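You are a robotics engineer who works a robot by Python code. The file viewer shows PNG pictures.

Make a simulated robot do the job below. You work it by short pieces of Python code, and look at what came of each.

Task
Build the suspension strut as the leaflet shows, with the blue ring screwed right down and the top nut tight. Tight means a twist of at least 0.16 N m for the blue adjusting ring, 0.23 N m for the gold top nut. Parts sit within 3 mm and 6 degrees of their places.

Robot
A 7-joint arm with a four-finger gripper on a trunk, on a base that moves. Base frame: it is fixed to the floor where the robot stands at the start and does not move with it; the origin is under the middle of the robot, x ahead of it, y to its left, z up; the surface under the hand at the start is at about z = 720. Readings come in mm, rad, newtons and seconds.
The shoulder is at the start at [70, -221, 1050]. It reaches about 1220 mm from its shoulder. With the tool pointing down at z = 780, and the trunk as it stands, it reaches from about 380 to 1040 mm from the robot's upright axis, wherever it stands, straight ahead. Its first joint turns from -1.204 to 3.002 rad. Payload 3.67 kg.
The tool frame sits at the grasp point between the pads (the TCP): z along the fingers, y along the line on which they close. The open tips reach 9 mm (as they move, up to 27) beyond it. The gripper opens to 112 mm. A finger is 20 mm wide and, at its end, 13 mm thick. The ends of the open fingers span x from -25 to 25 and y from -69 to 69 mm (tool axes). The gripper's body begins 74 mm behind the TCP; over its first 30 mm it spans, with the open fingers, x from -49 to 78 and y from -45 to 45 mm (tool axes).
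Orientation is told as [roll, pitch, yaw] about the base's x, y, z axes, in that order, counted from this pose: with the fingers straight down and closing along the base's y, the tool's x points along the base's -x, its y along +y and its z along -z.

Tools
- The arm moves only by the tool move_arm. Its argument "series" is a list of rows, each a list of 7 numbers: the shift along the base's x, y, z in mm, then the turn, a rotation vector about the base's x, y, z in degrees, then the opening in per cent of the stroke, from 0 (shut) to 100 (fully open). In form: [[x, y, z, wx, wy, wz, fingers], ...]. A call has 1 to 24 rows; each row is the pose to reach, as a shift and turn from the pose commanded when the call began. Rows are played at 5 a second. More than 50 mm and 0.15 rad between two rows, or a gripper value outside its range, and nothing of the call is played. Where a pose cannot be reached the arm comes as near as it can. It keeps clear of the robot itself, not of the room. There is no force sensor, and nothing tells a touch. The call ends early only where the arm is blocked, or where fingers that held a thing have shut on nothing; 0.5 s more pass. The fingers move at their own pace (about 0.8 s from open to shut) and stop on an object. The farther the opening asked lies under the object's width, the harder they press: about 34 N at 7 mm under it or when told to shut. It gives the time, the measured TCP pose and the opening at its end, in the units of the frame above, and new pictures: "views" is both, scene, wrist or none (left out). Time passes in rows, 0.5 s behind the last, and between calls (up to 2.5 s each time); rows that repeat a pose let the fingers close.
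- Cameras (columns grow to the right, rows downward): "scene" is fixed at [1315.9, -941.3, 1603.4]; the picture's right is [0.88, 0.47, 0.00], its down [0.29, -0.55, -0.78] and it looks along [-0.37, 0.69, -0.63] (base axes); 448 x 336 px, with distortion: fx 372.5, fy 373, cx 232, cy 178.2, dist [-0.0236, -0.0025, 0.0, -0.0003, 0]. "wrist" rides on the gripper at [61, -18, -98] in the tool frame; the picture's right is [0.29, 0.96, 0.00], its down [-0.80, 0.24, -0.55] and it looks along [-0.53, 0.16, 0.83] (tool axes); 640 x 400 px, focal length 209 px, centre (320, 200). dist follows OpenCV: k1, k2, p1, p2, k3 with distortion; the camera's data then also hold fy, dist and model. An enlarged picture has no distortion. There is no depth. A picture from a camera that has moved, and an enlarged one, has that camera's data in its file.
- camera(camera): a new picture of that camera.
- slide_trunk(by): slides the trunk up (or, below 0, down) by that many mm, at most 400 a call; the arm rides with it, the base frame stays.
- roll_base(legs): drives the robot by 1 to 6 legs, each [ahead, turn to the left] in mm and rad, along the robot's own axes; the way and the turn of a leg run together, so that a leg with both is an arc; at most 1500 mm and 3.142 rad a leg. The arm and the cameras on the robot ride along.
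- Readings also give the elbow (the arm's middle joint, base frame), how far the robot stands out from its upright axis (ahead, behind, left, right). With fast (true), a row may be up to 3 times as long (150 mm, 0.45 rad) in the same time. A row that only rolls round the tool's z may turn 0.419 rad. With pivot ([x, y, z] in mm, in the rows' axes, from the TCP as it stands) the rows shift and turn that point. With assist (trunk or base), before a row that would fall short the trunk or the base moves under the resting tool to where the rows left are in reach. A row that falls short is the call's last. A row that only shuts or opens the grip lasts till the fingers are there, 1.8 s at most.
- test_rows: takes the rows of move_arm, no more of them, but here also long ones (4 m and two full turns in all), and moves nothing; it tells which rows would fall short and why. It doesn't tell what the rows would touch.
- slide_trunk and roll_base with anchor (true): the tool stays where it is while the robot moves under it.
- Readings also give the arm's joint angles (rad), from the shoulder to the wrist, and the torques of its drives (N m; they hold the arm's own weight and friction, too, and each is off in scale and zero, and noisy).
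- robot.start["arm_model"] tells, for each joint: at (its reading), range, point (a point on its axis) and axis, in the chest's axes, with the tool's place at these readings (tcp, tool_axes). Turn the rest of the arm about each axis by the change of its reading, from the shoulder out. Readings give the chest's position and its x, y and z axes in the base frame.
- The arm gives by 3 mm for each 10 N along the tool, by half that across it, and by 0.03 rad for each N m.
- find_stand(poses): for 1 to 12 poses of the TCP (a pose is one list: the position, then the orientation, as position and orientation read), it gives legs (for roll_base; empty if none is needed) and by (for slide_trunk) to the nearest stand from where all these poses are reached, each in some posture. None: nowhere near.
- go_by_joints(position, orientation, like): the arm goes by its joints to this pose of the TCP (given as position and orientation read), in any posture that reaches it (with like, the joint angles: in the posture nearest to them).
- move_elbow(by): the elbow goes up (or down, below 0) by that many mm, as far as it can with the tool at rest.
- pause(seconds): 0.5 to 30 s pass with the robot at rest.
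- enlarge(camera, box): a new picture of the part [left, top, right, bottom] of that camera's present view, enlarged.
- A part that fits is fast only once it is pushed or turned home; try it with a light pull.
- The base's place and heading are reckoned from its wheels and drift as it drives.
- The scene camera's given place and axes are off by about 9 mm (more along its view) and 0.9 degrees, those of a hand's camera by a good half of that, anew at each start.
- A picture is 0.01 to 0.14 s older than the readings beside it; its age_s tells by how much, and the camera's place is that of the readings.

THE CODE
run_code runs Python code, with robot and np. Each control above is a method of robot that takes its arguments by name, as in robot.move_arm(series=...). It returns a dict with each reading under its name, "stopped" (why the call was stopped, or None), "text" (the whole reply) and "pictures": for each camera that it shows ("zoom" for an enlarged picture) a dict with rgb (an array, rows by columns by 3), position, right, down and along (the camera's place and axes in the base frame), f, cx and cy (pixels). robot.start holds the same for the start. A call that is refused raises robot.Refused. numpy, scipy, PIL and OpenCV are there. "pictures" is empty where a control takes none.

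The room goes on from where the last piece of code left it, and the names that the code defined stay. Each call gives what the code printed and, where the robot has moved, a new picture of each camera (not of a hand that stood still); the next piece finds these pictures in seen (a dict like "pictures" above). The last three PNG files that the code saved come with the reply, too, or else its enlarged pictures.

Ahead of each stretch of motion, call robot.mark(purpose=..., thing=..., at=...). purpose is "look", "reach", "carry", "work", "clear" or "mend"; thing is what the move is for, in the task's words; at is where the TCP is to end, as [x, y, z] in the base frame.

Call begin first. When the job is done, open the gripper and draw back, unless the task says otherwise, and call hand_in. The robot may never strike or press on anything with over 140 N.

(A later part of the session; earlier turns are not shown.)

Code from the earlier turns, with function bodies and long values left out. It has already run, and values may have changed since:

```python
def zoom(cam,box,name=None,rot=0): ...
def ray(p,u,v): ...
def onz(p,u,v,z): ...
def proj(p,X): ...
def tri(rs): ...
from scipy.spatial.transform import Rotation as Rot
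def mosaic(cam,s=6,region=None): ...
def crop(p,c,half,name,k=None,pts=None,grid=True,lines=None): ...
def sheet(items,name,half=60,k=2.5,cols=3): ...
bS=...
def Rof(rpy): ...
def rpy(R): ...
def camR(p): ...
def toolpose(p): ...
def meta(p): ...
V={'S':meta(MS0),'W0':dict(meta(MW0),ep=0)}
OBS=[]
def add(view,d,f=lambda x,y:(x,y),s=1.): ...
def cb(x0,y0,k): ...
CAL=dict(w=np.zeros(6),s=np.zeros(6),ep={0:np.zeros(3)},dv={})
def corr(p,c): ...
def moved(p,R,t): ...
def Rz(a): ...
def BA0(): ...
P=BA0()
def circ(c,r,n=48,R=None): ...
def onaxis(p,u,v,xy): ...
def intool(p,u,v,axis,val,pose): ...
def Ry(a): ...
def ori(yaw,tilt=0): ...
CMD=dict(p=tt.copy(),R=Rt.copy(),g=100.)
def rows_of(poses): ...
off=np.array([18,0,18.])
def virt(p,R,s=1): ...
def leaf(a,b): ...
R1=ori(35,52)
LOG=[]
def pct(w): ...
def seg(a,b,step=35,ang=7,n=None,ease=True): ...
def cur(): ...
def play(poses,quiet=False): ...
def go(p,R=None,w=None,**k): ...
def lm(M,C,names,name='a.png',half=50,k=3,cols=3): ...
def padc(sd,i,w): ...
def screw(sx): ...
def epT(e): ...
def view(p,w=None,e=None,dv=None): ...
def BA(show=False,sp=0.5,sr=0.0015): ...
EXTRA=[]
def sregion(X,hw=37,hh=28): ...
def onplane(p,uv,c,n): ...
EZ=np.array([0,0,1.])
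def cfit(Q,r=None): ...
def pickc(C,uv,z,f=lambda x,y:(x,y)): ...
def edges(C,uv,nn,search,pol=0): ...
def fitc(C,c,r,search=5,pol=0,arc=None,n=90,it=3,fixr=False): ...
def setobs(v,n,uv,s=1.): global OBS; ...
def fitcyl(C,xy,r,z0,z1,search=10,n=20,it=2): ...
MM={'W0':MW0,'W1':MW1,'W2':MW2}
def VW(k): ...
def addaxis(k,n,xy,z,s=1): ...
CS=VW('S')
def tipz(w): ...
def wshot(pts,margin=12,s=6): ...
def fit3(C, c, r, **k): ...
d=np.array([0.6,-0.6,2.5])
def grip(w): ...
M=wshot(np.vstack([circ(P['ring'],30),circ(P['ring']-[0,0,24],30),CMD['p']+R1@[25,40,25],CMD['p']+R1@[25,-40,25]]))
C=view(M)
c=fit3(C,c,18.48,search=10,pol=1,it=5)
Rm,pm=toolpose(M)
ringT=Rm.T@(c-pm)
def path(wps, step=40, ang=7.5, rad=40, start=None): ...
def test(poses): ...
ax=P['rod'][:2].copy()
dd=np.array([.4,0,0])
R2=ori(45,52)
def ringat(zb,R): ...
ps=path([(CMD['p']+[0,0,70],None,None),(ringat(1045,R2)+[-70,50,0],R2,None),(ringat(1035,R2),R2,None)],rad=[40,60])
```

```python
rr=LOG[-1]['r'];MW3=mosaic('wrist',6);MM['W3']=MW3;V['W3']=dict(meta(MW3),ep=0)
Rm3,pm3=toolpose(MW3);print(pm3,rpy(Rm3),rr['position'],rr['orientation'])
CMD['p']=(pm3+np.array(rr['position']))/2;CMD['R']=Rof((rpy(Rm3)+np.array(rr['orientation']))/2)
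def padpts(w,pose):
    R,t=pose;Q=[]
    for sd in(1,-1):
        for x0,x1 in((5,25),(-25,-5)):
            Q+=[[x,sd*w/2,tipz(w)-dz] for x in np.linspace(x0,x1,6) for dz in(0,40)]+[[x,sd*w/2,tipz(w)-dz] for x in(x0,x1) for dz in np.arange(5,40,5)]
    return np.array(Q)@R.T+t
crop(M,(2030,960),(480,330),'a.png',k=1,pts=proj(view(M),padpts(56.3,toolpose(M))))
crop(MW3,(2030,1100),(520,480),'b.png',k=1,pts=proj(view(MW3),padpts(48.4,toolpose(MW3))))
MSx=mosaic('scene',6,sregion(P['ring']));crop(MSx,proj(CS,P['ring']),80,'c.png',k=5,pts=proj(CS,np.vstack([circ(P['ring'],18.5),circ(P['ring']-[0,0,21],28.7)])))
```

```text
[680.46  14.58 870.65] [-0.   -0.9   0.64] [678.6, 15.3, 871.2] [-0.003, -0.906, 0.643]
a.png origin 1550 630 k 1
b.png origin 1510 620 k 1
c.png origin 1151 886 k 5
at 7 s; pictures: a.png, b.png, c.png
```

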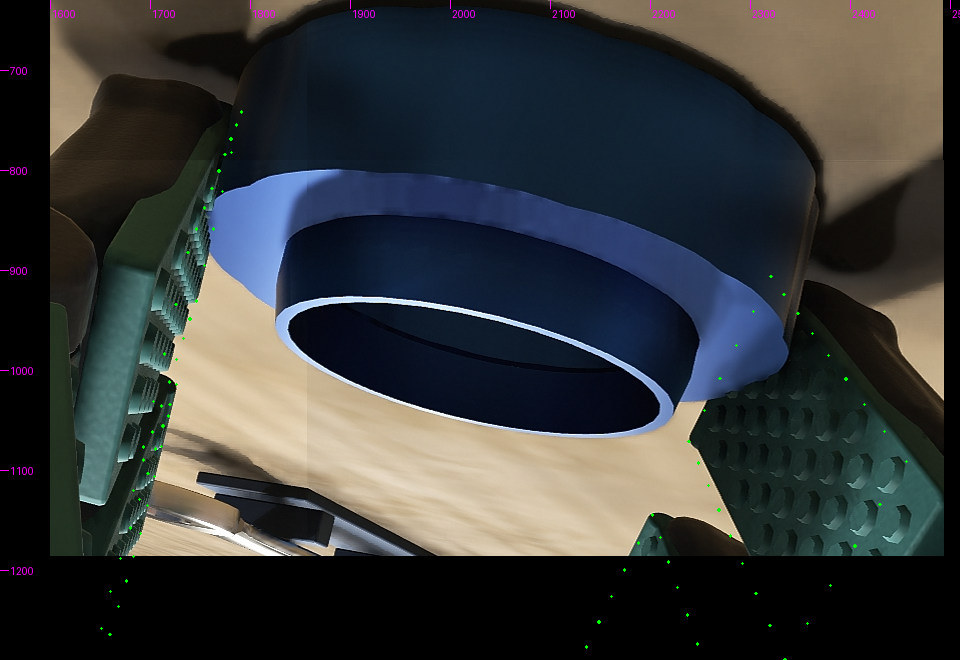

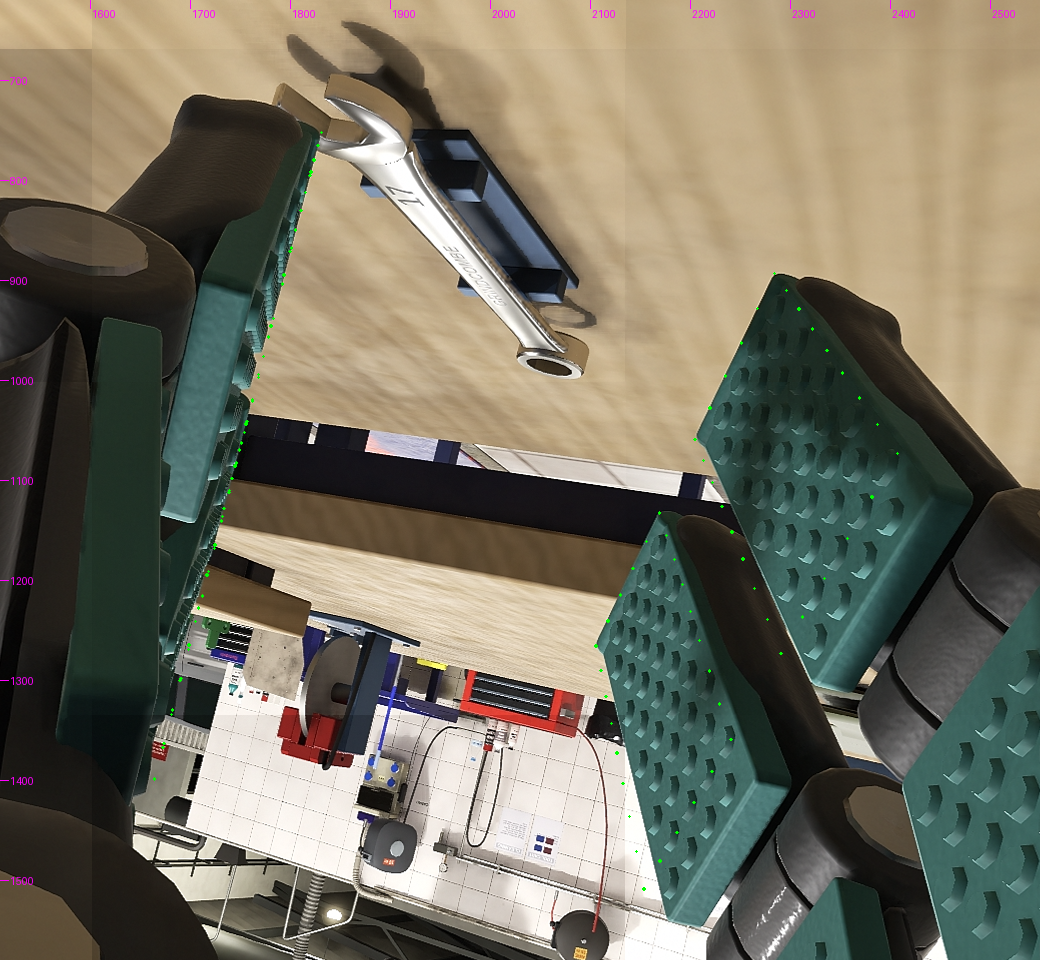

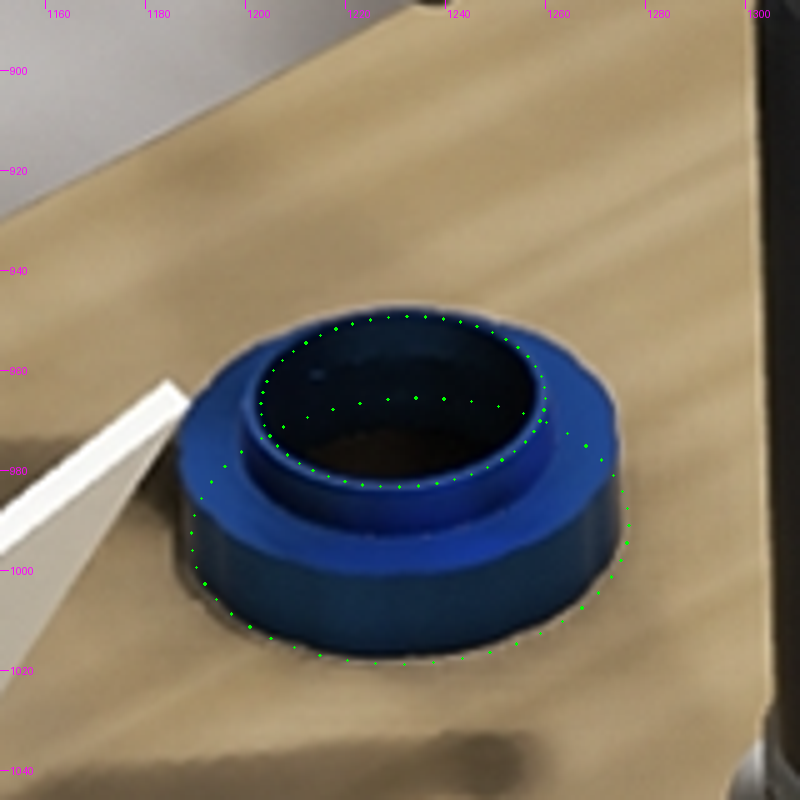

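```python
C3=view(MW3)
b3=lm(MW3,C3,['rod','b3','b4','mount','sp1','sp2'],half=90,k=2)
print(fitc(dict(CS,rgb=MSx['rgb']),P['ring']-[1.5,0,7],28.5,3),fitc(CS,P['ring']-[0,0,7],28.5,3))
for z0,z1 in((812,850),(860,900)): print(fitcyl(C3,ax,18,z0,z1,search=25))
crop(MW3,(2430,130),(320,150),'b.png',k=1.5,pts=proj(C3,circ(P['ring'],18.5)))
crop(MW3,(200,230),(200,200),'c.png',k=2)
```

```text
(array([668.88,  23.33, 735.46]), np.float64(28.681120063152058)) (array([670.18,  23.36, 735.46]), np.float64(28.65192914911555))
(array([803.  , -70.78]), np.float64(18.67), array([0.02, 0.08]))
(array([803.01, -71.14]), np.float64(19.1), array([0.  , 0.05]))
b.png origin 2110 -20 k 1.5
c.png origin 0 30 k 2
at 7 s; pictures: a.png, b.png, c.png
```

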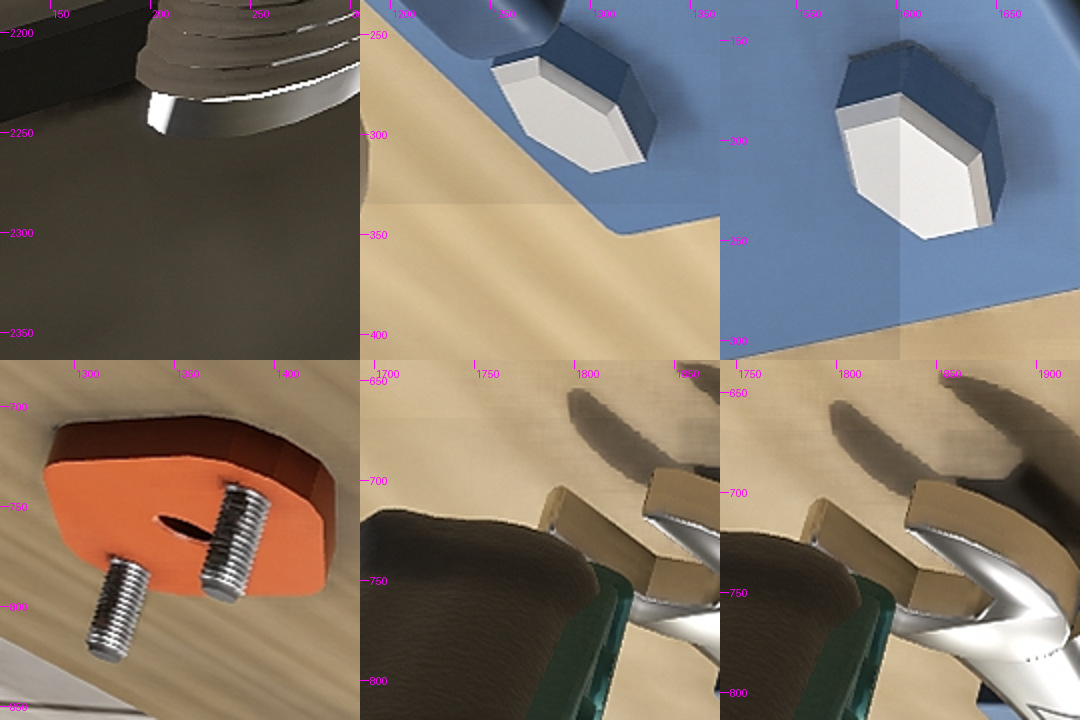

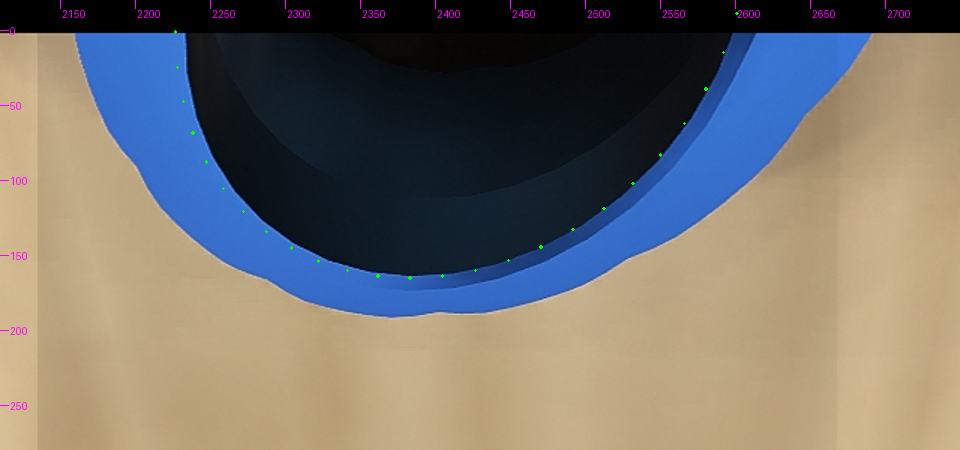

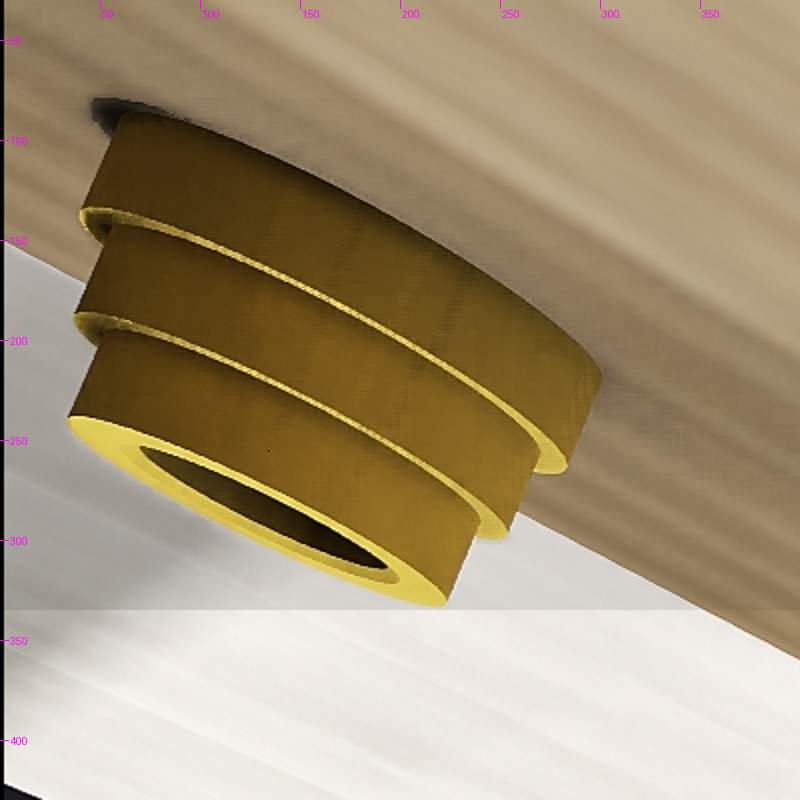

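```python
add('W3',dict(b3=(568,117),b4=(917,180),mount=(188,529)),b3,1.2)
c,r_=pickc(C3,[(69,420),(85,417),(250,477),(440,592),(437,606),(250,551)],752,cb(0,30,2));c,r_=fitc(C3,c,r_,3);print(c,r_,fitc.q);setobs('W3','bump',proj(C3,c),1.5)
c,r_=fitc(CS,onz(CS,*bS(169,401),752),12.5,3);print(c,r_,fitc.q);setobs('S','bump',proj(CS,c),.7)
for z0,z1 in((812,850),(860,900)):
    xy,r_,q=fitcyl(C3,ax,18,z0,z1,search=25);addaxis('W3',f'axW3{z0}',xy,(z0+z1)/2)
BA(True,sp=0.9,sr=0.0015)
C3=VW('W3');CS=VW('S');ax=P['rod'][:2].copy()
for k in('W0','W1','W2','W3'): print([fitcyl(VW(k),ax,18,z0,z1,search=20 if k in('W2','W3') else 5) for z0,z1 in((812,850),(860,900))])
crop(MW3,(300,2100),200,'a.png',k=2,pts=proj(C3,circ(P['rod'],4)))
M2=mosaic('wrist',6,[0,320,106,386]);print(M2['position'],MW3['position'],robot.test_rows(series=[[0,0,0,0,0,0,50]])['text'])
crop(M2,(300,2100),200,'b.png',k=2,pts=proj(C3,circ(P['rod'],4)))
```

```text
[1119.76 -191.13  752.  ] 12.934993603143745 (90, 0.13)
[1116.37 -189.16  752.  ] 13.014893472729087 (90, 0.02)
W0 b4 [1.13 1.26]
S sp2 [ 1.44 -0.05]
W0 sp2 [ 0.11 -1.81]
W3 mount [0.17 1.86]
S W1 [ 4.88 39.1  21.27] [-2.2   0.52]
w [-6.85  2.95 -0.95] [ 0.36 -0.23 -0.44] sd [0.29 0.43 0.63] [0.12 0.1  0.09] s [ -5.14  -3.76 -15.13] [-0.71 -0.35 -0.31] g [ 25.13   4.88   0.2    8.99  54.24  16.41  18.79 -40.59 -86.7 ] e [ 0. -0. -0.]
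W0 [ 0.81  0.6  -0.56] [-0.43 -0.01  0.84]
W1 [-0.31 -0.17 -0.02] [ 0.44  1.28 -1.11]
W2 [-0.16  0.12 -0.03] [ 1.27  0.24 -0.07]
W3 [-0.25 -0.41  0.45] [-1.58 -1.96  0.29]
axS812 [803.07 -71.34 830.88] [0.78 0.64 1.09]
axS860 [803.07 -71.34 879.9 ] [0.78 0.64 1.02]
axW0812 [803.07 -71.34 830.72] [0.78 0.63 1.25]
axW0860 [803.07 -71.34 879.79] [0.78 0.63 1.07]
axW1812 [803.07 -71.34 830.75] [0.78 0.64 1.1 ]
axW1860 [803.07 -71.34 879.8 ] [0.78 0.63 0.95]
axW2812 [803.07 -71.34 830.41] [0.78 0.64 0.82]
axW2860 [803.07 -71.34 879.3 ] [0.78 0.63 0.8 ]
axW3812 [803.07 -71.31 831.97] [0.78 0.64 0.8 ]
axW3860 [803.07 -71.38 881.01] [0.78 0.63 0.79]
b1 [ 749.68 -114.85  735.85] [0.88 0.69 0.98]
b2 [ 821.64 -137.78  735.86] [1.   0.73 0.98]
b3 [855.7  -27.61 735.85] [1.16 0.79 0.98]
b4 [784.72  -4.53 735.85] [0.89 0.71 0.98]
bump [1117.33 -191.07  754.65] [1.76 1.27 1.29]
bush1 [1061.74  222.36  732.66] [1.56 1.46 1.4 ]
leafTL [ 829.92 -256.19  984.37] [1.03 0.83 0.83]
mount [1112.71   86.59  728.04] [1.65 1.31 1.41]
nut [ 669.61 -143.4   730.15] [0.88 0.68 1.27]
ring [669.96  23.32 742.09] [0.74 0.69 0.93]
rod [ 803.07  -71.34 1020.48] [0.78 0.63 0.72]
sp1 [875.68 112.01 740.44] [1.1  1.1  1.22]
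sp2 [854.92 111.73 742.52] [1.13 1.12 1.24]
[(array([803.05, -71.3 ]), np.float64(17.85), array([0.  , 0.05])), (array([803.03, -71.27]), np.float64(17.83), array([0., 0.]))]
[(array([803.08, -71.38]), np.float64(17.79), array([0.04, 0.  ])), (array([803.08, -71.37]), np.float64(17.81), array([0., 0.]))]
[(array([803.07, -71.34]), np.float64(17.88), array([0.  , 0.02])), (array([803.07, -71.35]), np.float64(17.87), array([0.03, 0.02]))]
[(array([803.06, -70.22]), np.float64(17.67), array([0.02, 0.04])), (array([803.07, -71.09]), np.float64(18.74), array([0.02, 0.1 ]))]
a.png origin 100 1900 k 2
[599.1 -68.3 883.3] [599.1 -68.3 883.3] every row is in reach
b.png origin 100 1900 k 2
at 7 s; pictures: scene, wrist, a.png, b.png
```

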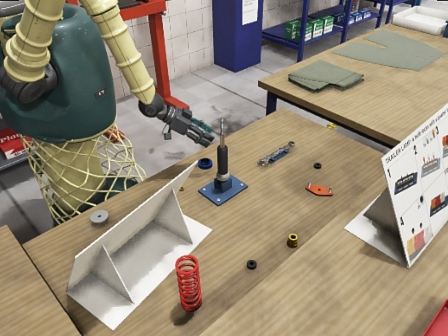

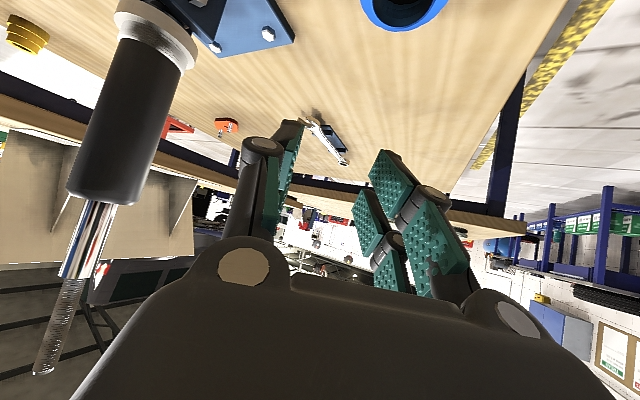

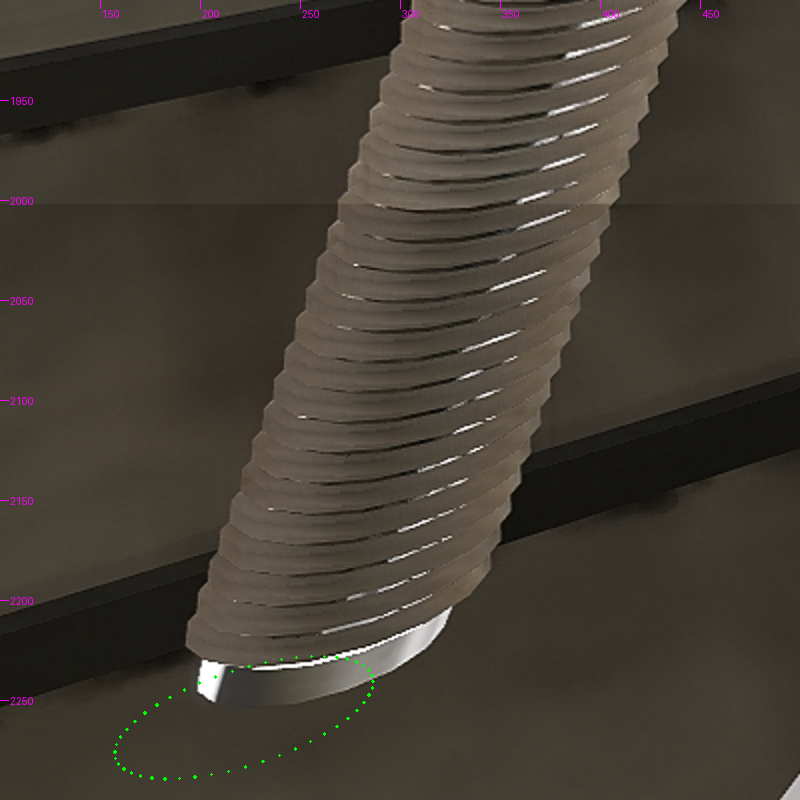

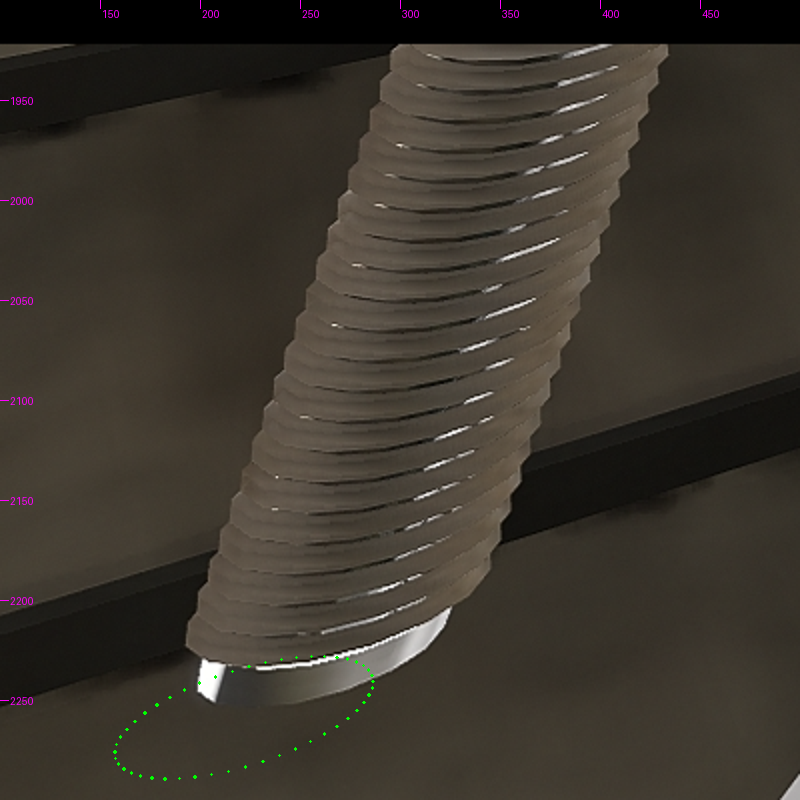

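```python
OBS[:]=[o for o in OBS if not o[1].startswith('axW3')];EXTRA=EXTRA[:-2]
f=cb(100,1900,2)
Q=onplane(C3,np.array([f(*q) for q in[(212,701),(260,706),(340,692),(400,665),(447,622)]]),P['rod'],EZ);c,r_=cfit(Q);print(c,r_)
setobs('W3','rod',proj(C3,c),3)
BA(False,sp=0.9,sr=0.002)
C3=VW('W3');CS=VW('S');ax=P['rod'][:2].copy();print(P['rod'],P['ring'],P['b1'])
for k in('W0','W1','W2','W3'): print([fitcyl(VW(k),ax,17.85,z0,z1,search=10 if k in('W2','W3') else 5) for z0,z1 in((812,850),(860,900))])
pts=np.vstack([circ([*ax,z],r) for z,r in [(P['rod'][2],4),(961,7.8),(911.5,13),(906.5,17.85),(804,17.85),(792,23.5),(783,23.5)]])
crop(MW3,(650,1200),(650,1200),'a.png',k=.5,pts=proj(C3,pts))
```

```text
[ 807.36  -69.44 1020.48] 4.099010795852096
S sp2 [1.4  0.01]
W0 sp2 [ 0.18 -1.78]
S W1 [ 4.91 39.27 21.31] [-2.34  0.56]
w [-6.92  2.62 -1.31] [ 0.21 -0.22 -0.41] sd [0.31 0.44 0.65] [0.13 0.11 0.09] s [ -5.63  -1.26 -18.15] [-0.62 -0.27 -0.38] g [ 25.21   4.91   0.37   9.02  54.23  16.39  18.81 -41.03 -86.85] e [0. 0. 0.]
W0 [ 0.83  0.47 -0.66] [-0.36  0.35  1.16]
W1 [-0.22 -0.1  -0.26] [ 0.22  1.37 -1.11]
W2 [ 0.5   0.72 -0.43] [ 0.08  0.14 -0.23]
W3 [-1.2  -1.01  1.52] [ 0.6  -2.2   0.19]
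[ 804.08  -70.95 1020.24] [670.83  24.06 741.48] [ 750.67 -114.45  735.43]
[(array([804.04, -70.86]), np.float64(17.85), array([0., 0.])), (array([804.04, -70.87]), np.float64(17.85), array([0.04, 0.  ]))]
[(array([804.08, -70.95]), np.float64(17.85), array([0.08, 0.  ])), (array([804.08, -70.95]), np.float64(17.85), array([0., 0.]))]
[(array([804.08, -70.94]), np.float64(17.92), array([0.  , 0.01])), (array([804.08, -71.  ]), np.float64(17.92), array([0.  , 0.02]))]
[(array([804.08, -70.81]), np.float64(17.86), array([0.02, 0.02])), (array([804.08, -70.83]), np.float64(17.88), array([0.01, 0.01]))]
a.png origin 0 0 k 0.5
at 7 s; pictures: a.png
```

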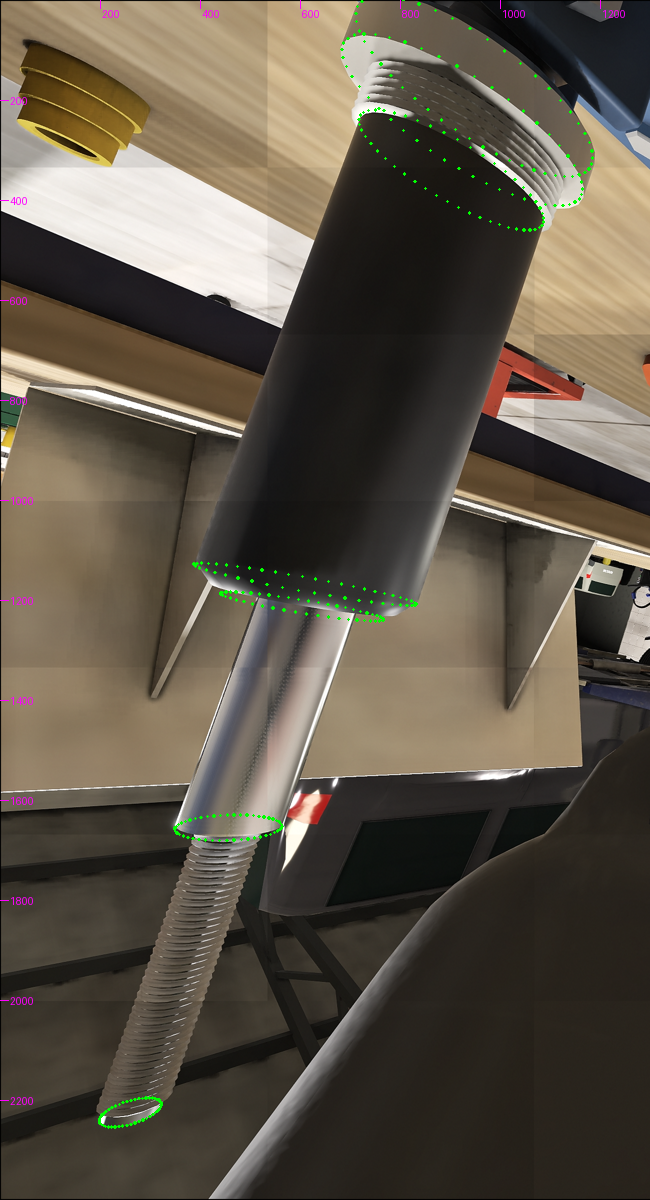

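```python
ring0=P['ring']+[-1.3,0,0]
tgt=ring0-[0,0,9.3]-R1@off
robot.mark(purpose='mend',thing='blue adjusting ring',at=tgt.tolist())
ps=path([(tgt+[0,0,50],R1,70),(tgt+[0,0,0.5],R1,70)],step=30)
r=play(ps+[ps[-1]])
M=wshot(np.vstack([circ(ring0,30),circ(ring0-[0,0,24],30),CMD['p']+R1@[25,40,25],CMD['p']+R1@[25,-40,25]]));C=view(M)
c=fit3(C,ring0,18.5,search=16,pol=1,it=6);Rm,pm=toolpose(M);print(c,fitc.q,'grip point rel',c-[0,0,9.3]-(pm+Rm@off))
crop(M,proj(C,ring0-[0,0,8]),(480,330),'a.png',k=1,pts=fitc.e)
```

```text
t 8.8 cmd [666.99  22.28 757.95] read-cmd [-0.39 -0.38 -1.05] cam-cmd [-1.45 -1.4  -0.58] rot mrad read [0.2 0.8 1.9] cam [-2.5  2.   1.6] w 69.4
   q [2.318, -0.169, 0.241, 2.246, -0.291, 0.833, -0.054] tau [31.74, 3.37, 1.96, -2.72, -0.35, 0.91, -0.05] chest [0.2, 0.0, 1049.2]
[668.98  23.28 740.35] (90, 0.15) grip point rel [ 0.95  0.68 -1.05]
a.png origin 1561 606 k 1
at 9 s; pictures: scene, wrist, a.png
```

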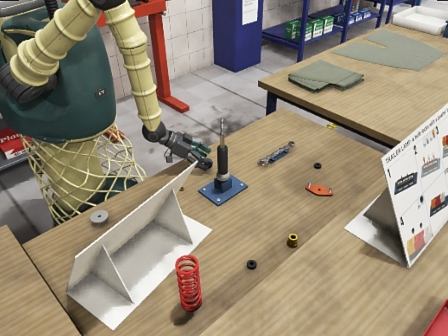

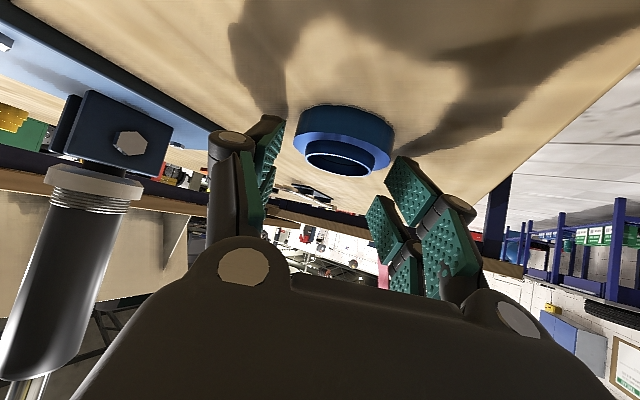

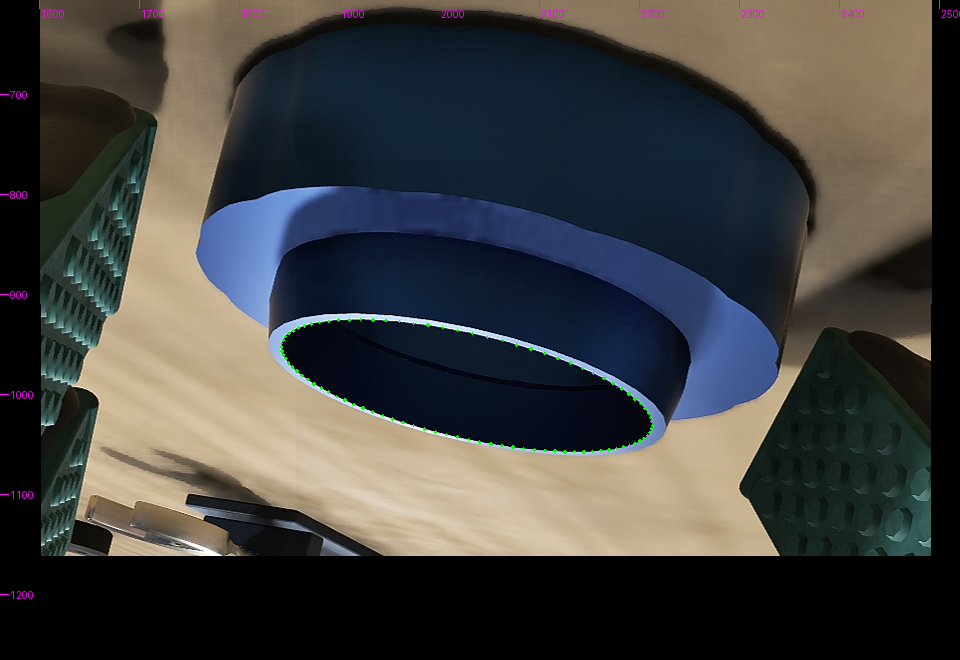

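```python
fw=np.array([np.cos(np.radians(35)),np.sin(np.radians(35)),0])
p=CMD['p']+[0.95,0.68,-1.05]+1.5*fw+[0,0,-1.1]
r=play([(p,R1,pct(62)),(p,R1,pct(42)),(p,R1,pct(42)),(p,R1,pct(42))])
def ringlook(cT,name='a.png',search=16):
    c0=CMD['p']+CMD['R']@cT
    M=wshot(np.vstack([circ(c0,30),circ(c0-[0,0,30],30),CMD['p']+CMD['R']@[25,40,25],CMD['p']+CMD['R']@[25,-40,25]]));C=view(M);Rm,pm=toolpose(M)
    c=fit3(C,pm+Rm@cT,18.5,search=search,pol=1,it=6);print('ring',c,fitc.q,'in tool',Rm.T@(c-pm))
    crop(M,proj(C,c-[0,0,10]),(480,330),name,k=1,pts=fitc.e)
    return Rm.T@(c-pm),M
ringT,M=ringlook(off+R1.T@(np.array([0,0,9.3+1.1])-1.5*fw))
```

```text
t 9.9 cmd [669.17  23.82 755.8 ] read-cmd [-0.67 -1.52  1.2 ] cam-cmd [-0.85 -1.08  0.88] rot mrad read [0.2 0.8 1.9] cam [-0.9  0.9  3.2] w 55.9
   q [2.314, -0.169, 0.241, 2.239, -0.291, 0.827, -0.054] tau [30.28, 2.07, 1.26, -1.78, -0.15, 0.66, -0.03] chest [-0.0, 0.0, 1049.2]
ring [670.03  23.74 739.99] (90, 0.16) in tool [11.93 -0.16 11.85]
a.png origin 1571 569 k 1
at 10 s; pictures: scene, wrist, a.png
```

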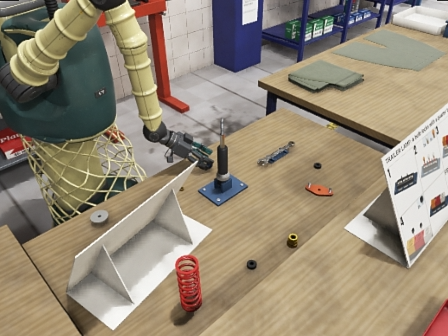

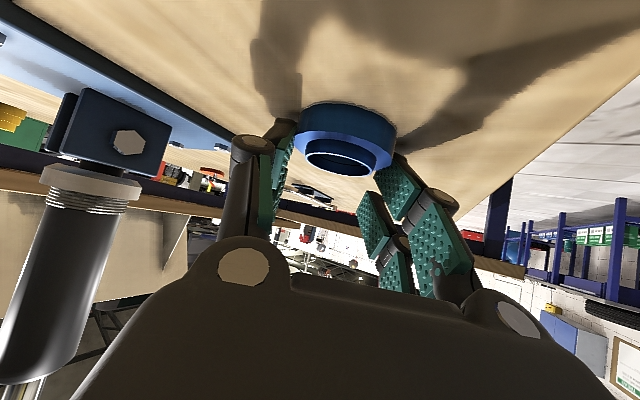

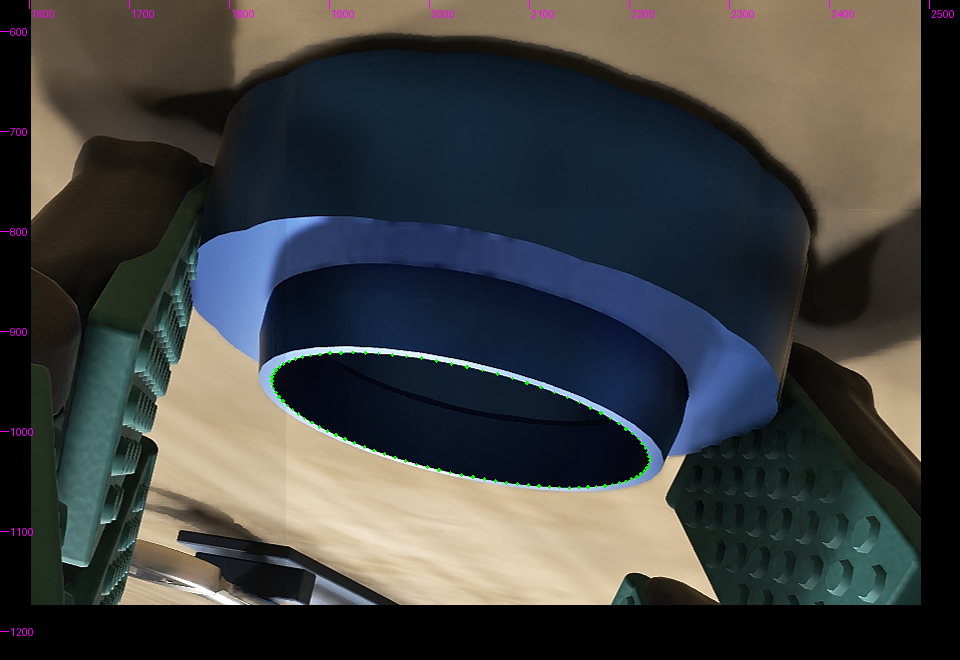

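```python
p=CMD['p'].copy()
r=play([(p+[0,0,z],R1,pct(42)) for z in(2,4.5,7)])
ringT,M=ringlook(ringT)
```

```text
t 11.1 cmd [669.17  23.82 762.8 ] read-cmd [-0.37 -0.52  0.4 ] cam-cmd [-1.66 -0.18  0.53] rot mrad read [-0.4  1.6  0.9] cam [-2.5  0.  -0.1] w 55.9
   q [2.328, -0.168, 0.244, 2.244, -0.291, 0.817, -0.052] tau [31.21, 2.67, 0.88, -1.57, -0.23, 0.95, -0.04] chest [0.1, 0.1, 1049.2]
ring [669.3   24.68 746.6 ] (90, 0.16) in tool [11.89 -0.14 11.95]
a.png origin 1571 569 k 1
at 11 s; pictures: scene, wrist, a.png
```

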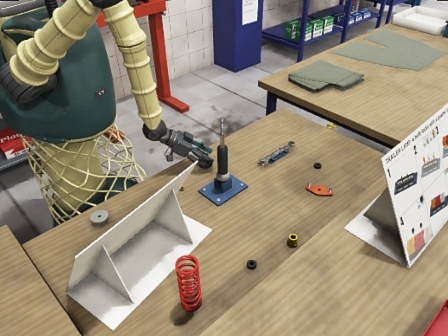

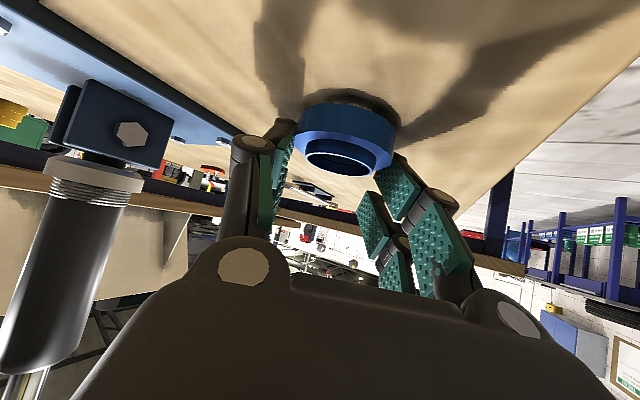

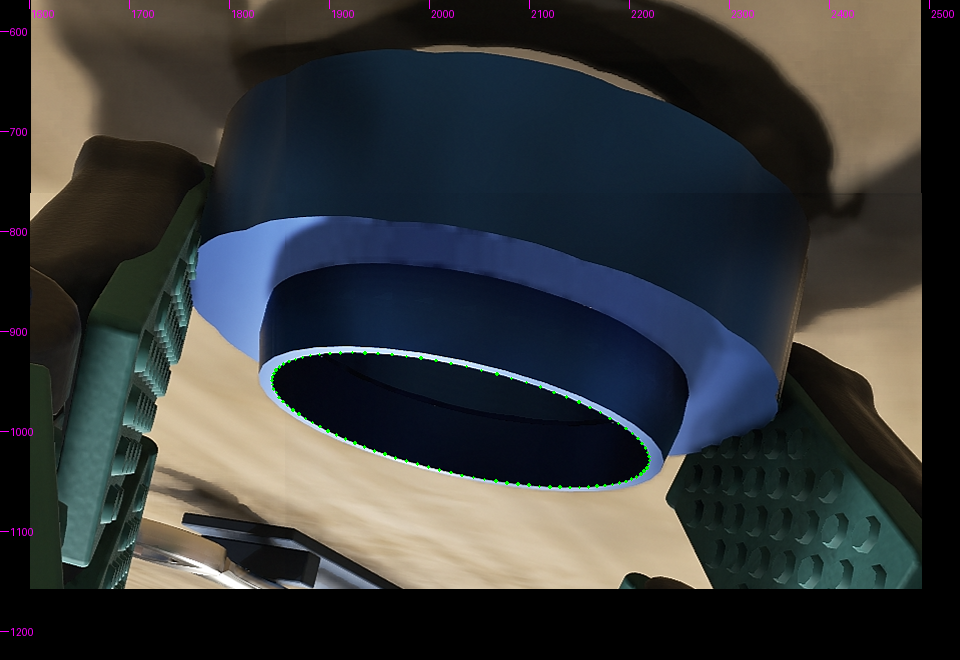

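```python
CMD['p']=CMD['p']+[-0.9,-0.8,0];dd=np.zeros(3)
robot.mark(purpose='carry',thing='blue adjusting ring',at=ringat(802,R2).tolist())
ps=path([(CMD['p']+[0,0,70],None,None),(ringat(1048,R2)+[-70,50,0],R2,None),(ringat(1035,R2),R2,None)],rad=[40,60],step=30)
if test(ps): r=play(ps)
ringT,M=ringlook(ringT)
```

```text
t 14.8 cmd [ 802.51  -72.33 1072.73] read-cmd [-0.91 -0.87  0.47] cam-cmd [-1.2  -2.14  0.42] rot mrad read [5.5 0.6 3.1] cam [ 4.1 -0.5  1.4] w 55.9
   q [2.559, 0.559, 0.569, 1.932, -0.749, -0.182, -0.115] tau [30.98, -8.7, 12.05, -7.88, -0.21, 1.08, 0.06] chest [-0.0, -0.3, 1049.3]
ring [ 802.6   -73.45 1056.55] (90, 0.57) in tool [12.11 -0.24 11.46]
a.png origin 1571 568 k 1
at 15 s; pictures: scene, wrist, a.png
```

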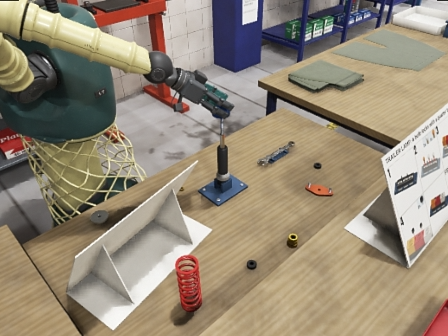

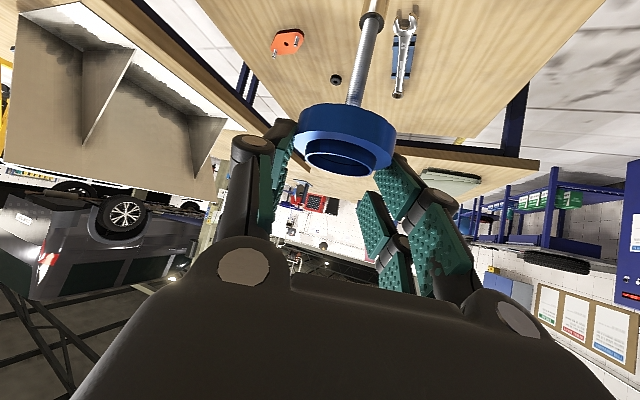

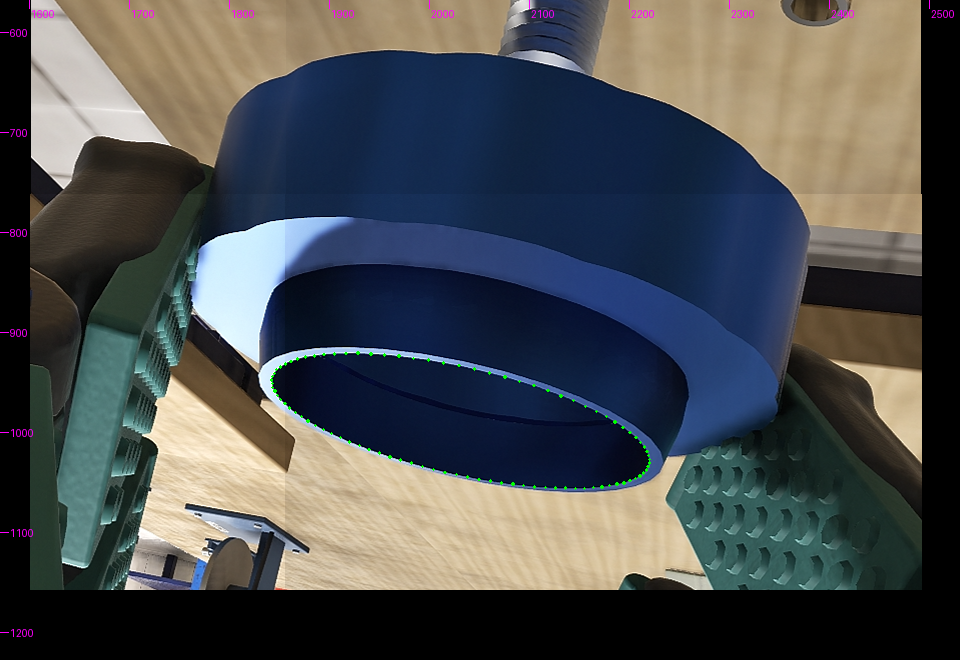

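```python
ringT=np.array([11.9,-0.15,11.9])
MW4=mosaic('wrist',6,[260,0,430,110]);MM['W4']=MW4;V['W4']=dict(meta(MW4),ep=0)
C4=view(MW4);print(fitcyl(C4,ax,5,970,1010,search=30))
r=go(ringat(921,R2)+[.8,1.2,0],step=30)
def damperlook(z0,z1,zb,name='a.png'):
    M=wshot(np.vstack([circ([*ax,z0-3],25),circ([*ax,z1+3],25),circ([*ax,zb-5],31),circ([*ax,zb+25],31)]));C=view(M);Rm,pm=toolpose(M)
    xy,r_,q=fitcyl(C,ax,17.87,z0,z1,search=28,it=3);o=C['position'][:2];xy2=o+(xy-o)*17.88/r_
    c=pm+Rm@ringT
    print('damper',xy,r_,q,'by size',xy2,'ring top',c,'damper-ring',xy2-c[:2])
    crop(M,proj(C,[*ax,(zb+(z0+z1)/2)/2+8]),(400,450),name,k=1,pts=np.vstack([fitcyl.e,proj(C,circ(c,18.5))]))
    return xy2-c[:2],M
e,M=damperlook(872,898,921)
c=np.array([*ax,942]);MSx=mosaic('scene',6,sregion(c-[0,0,20]));Cx=dict(CS,rgb=MSx['rgb'])
crop(MSx,proj(CS,c-[0,0,10]),100,'b.png',k=4,pts=proj(CS,circ(c,18.5)))
```

```text
(array([803.96, -70.87]), np.float64(4.75), array([0.03, 0.14]))
t 16.4 cmd [803.33 -71.09 958.7 ] read-cmd [0.87 0.39 1.5 ] cam-cmd [-0.65  0.25  0.81] rot mrad read [-0.6 -1.2  3. ] cam [-1.9 -0.9  2.9] w 55.9
   q [2.454, 0.471, 0.457, 1.976, -0.768, 0.049, -0.133] tau [33.02, -8.09, 9.91, -5.45, -0.07, 1.01, -0.14] chest [-0.0, -0.2, 1049.4]
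damper [803.57 -70.61] 17.94 [0.02 0.  ] by size [803.35 -70.94] ring top [804.24 -69.52 942.81] damper-ring [-0.89 -1.42]
a.png origin 1696 234 k 1
b.png origin 1233 748 k 4
at 16 s; pictures: scene, wrist, a.png, b.png
```

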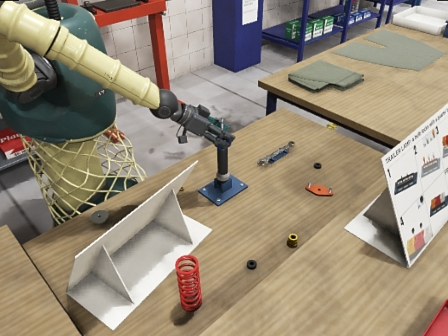

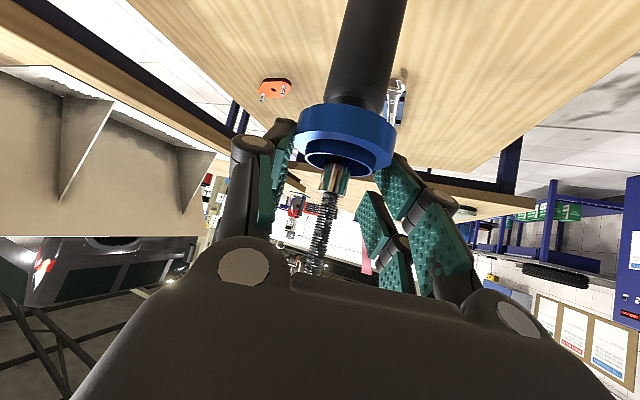

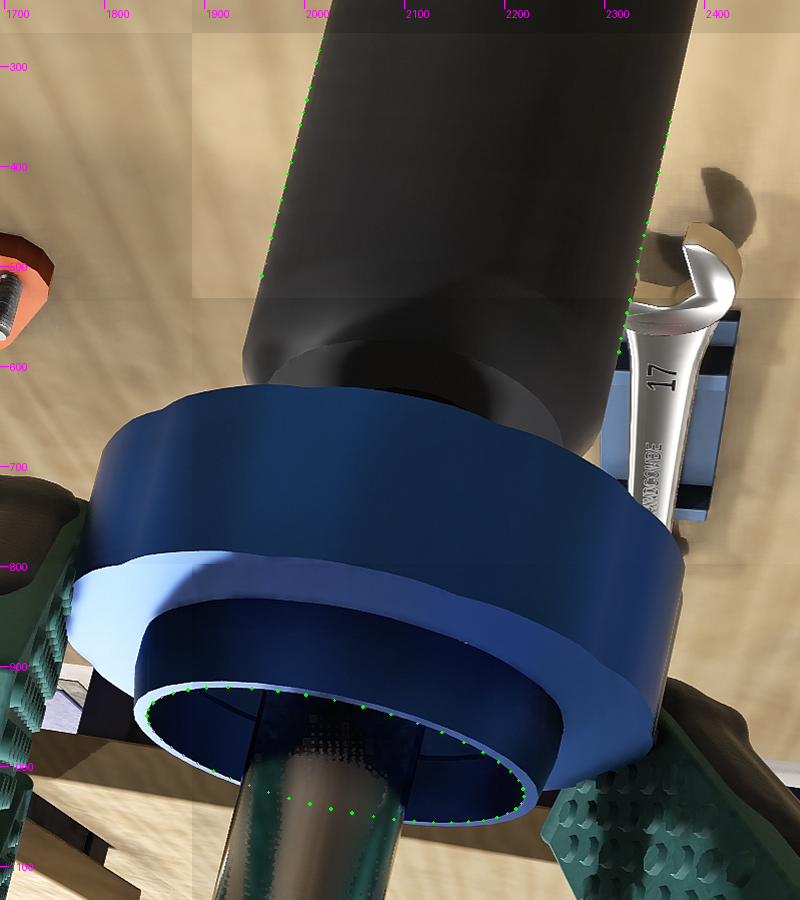

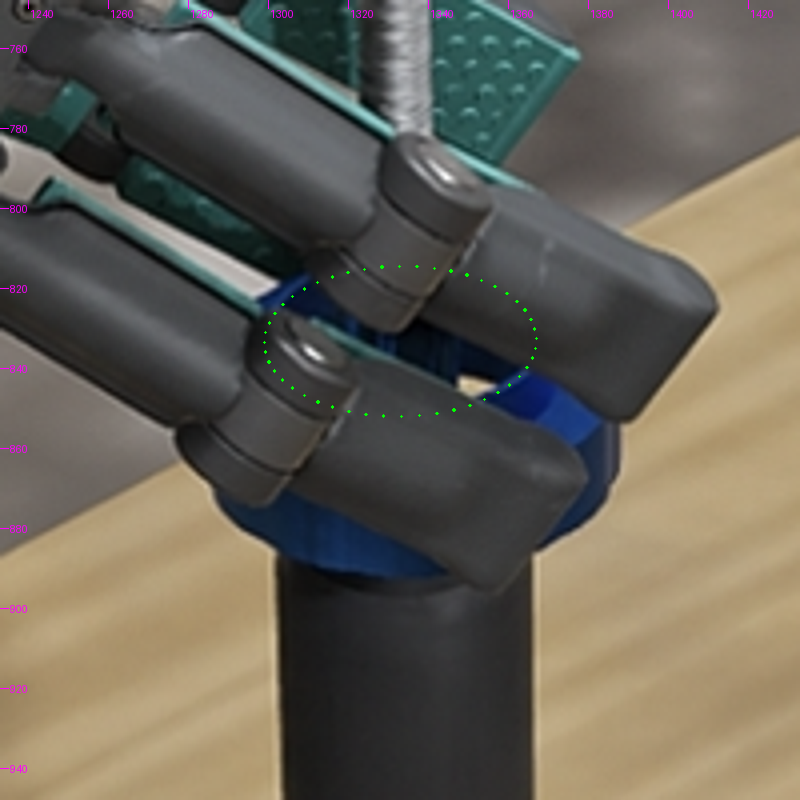

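```python
p=CMD['p']+[-.8,-1.3,0]
r=play([(p+[0,0,z-921],R2,CMD['g']) for z in(917,912,907,901,893,883,871,859,847,835,824,815,809,807)])
e,M=damperlook(840,890,807)
```

```text
t 19.5 cmd [802.53 -72.39 844.7 ] read-cmd [0.17 0.89 0.4 ] cam-cmd [-0.82  0.2  -0.05] rot mrad read [-1.  -1.6  2.2] cam [-0.1 -3.4  1.8] w 55.9
   q [2.309, 0.384, 0.367, 1.974, -0.791, 0.265, -0.143] tau [35.78, -5.22, 9.39, -4.11, -0.57, 0.77, -0.04] chest [0.2, -0.1, 1049.0]
damper [803.97 -70.87] 17.91 [0.02 0.02] by size [803.86 -71.04] ring top [803.32 -70.85 827.96] damper-ring [ 0.54 -0.19]
a.png origin 1583 704 k 1
at 20 s; pictures: scene, wrist, a.png
```

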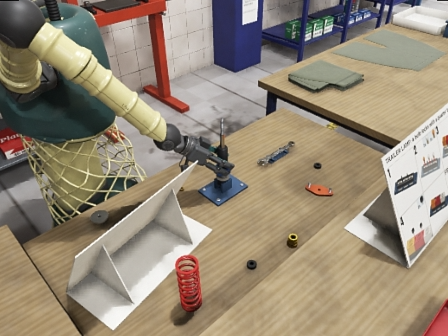

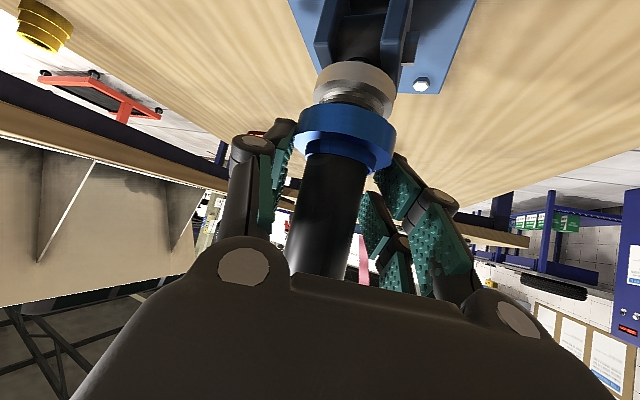

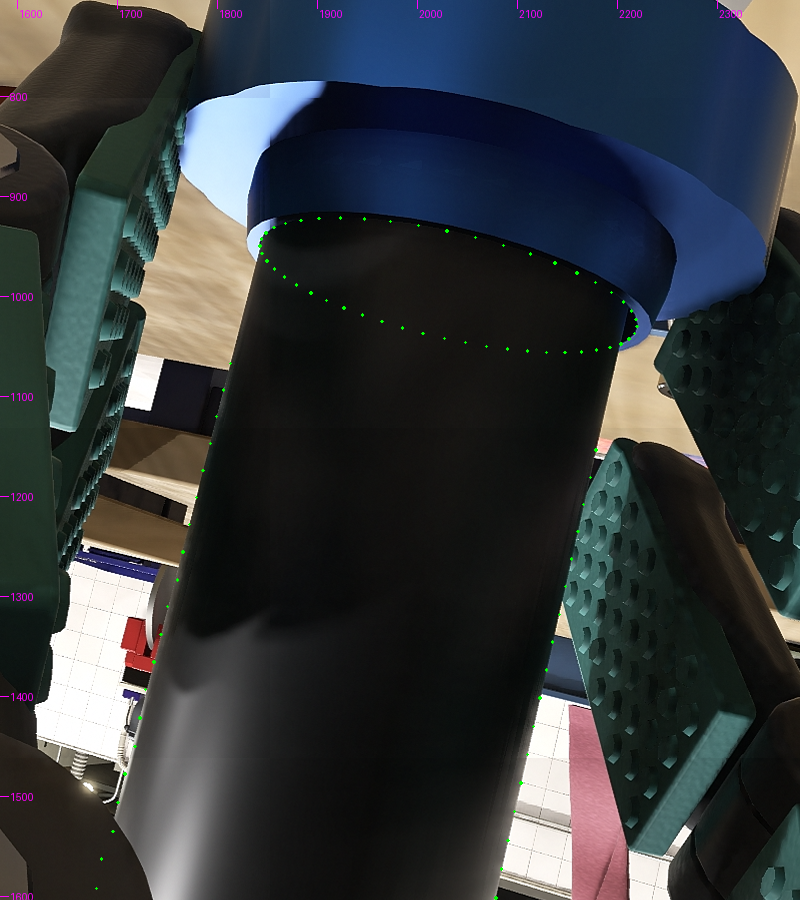

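```python
def arcz(C,xy,r,z,search=15,pol=0,span=50,n=41):
    o=C['position'];a=np.arctan2(*(o[:2]-xy)[::-1])+np.radians(np.linspace(-span,span,n))
    for it in range(2):
        X=np.stack([xy[0]+r*np.cos(a),xy[1]+r*np.sin(a),0*a+z],1);uv=proj(C,X);nn=proj(C,X+EZ*.1)-uv;nn/=np.linalg.norm(nn,axis=1)[:,None]
        e,m=edges(C,uv,nn,search if it==0 else 4,pol);e=e[m>0];zs=[]
        for q in e:
            _,d=ray(C,*q);w=o[:2]-xy;A=d[:2]@d[:2];B=w@d[:2];D=B*B-A*(w@w-r*r)
            if D>0: zs.append(o[2]+d[2]*(-B-np.sqrt(D))/A)
        z=np.median(zs)
    arcz.e=e
    return z,np.median(abs(np.array(zs)-z))
def ringstate(zb,name='a.png',sr=14):
    M=wshot(np.vstack([circ([*ax,776],31),circ([*ax,zb+25],33),circ([*ax,880],22)]),margin=6);C=view(M);Rm,pm=toolpose(M)
    xy,r_,q=fitcyl(C,ax,17.87,838,875,search=28,it=3);o=C['position'][:2];xy=o+(xy-o)*17.9/r_
    zc,qc=arcz(C,xy,23.7,783.6,18,pol=1);E=[arcz.e,fitcyl.e]
    zl,ql=arcz(C,xy,19.7,zb+21,sr,pol=-1);E.append(arcz.e)
    g=pm+Rm@ringT
    print('collar %.2f (%.2f) lip %.2f (%.2f) | lip-collar %.2f | tool ref-collar %.2f | lip-tool %.2f'%(zc,qc,zl,ql,zl-zc,g[2]-zc,zl-g[2]),'axis-tool',xy-g[:2],r_,q)
    if name: crop(M,proj(C,[*ax,zb+2]),(420,380),name,k=1.1,pts=np.vstack(E))
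    return M
Ma=ringstate(807,'a.png')
p=CMD['p']+[.4,-.2,0]
r=play([(p+[0,0,z-807],R2,CMD['g']) for z in(805,803,801.5,800)])
Mb=ringstate(801,'b.png',sr=25)
```

```text
collar 784.02 (0.15) lip 827.77 (0.09) | lip-collar 43.75 | tool ref-collar 43.94 | lip-tool -0.19 axis-tool [ 0.61 -0.08] 17.91 [0.02 0.02]
a.png origin 1645 433 k 1.1
t 20.5 cmd [802.93 -72.59 837.7 ] read-cmd [ 0.47 -0.21  1.5 ] cam-cmd [-0.22  0.07  0.88] rot mrad read [ 2.7 -3.6  1.8] cam [-0.7 -3.2  2.9] w 55.9
   q [2.299, 0.386, 0.365, 1.97, -0.794, 0.272, -0.147] tau [33.42, -5.57, 7.56, -4.52, -0.36, 0.54, -0.2] chest [0.2, -0.1, 1049.0]
collar 783.66 (0.13) lip 821.63 (0.11) | lip-collar 37.97 | tool ref-collar 38.23 | lip-tool -0.26 axis-tool [-0.3   0.84] 17.83 [0.02 0.05]
b.png origin 1655 435 k 1.1
at 21 s; pictures: scene, wrist, a.png, b.png
```

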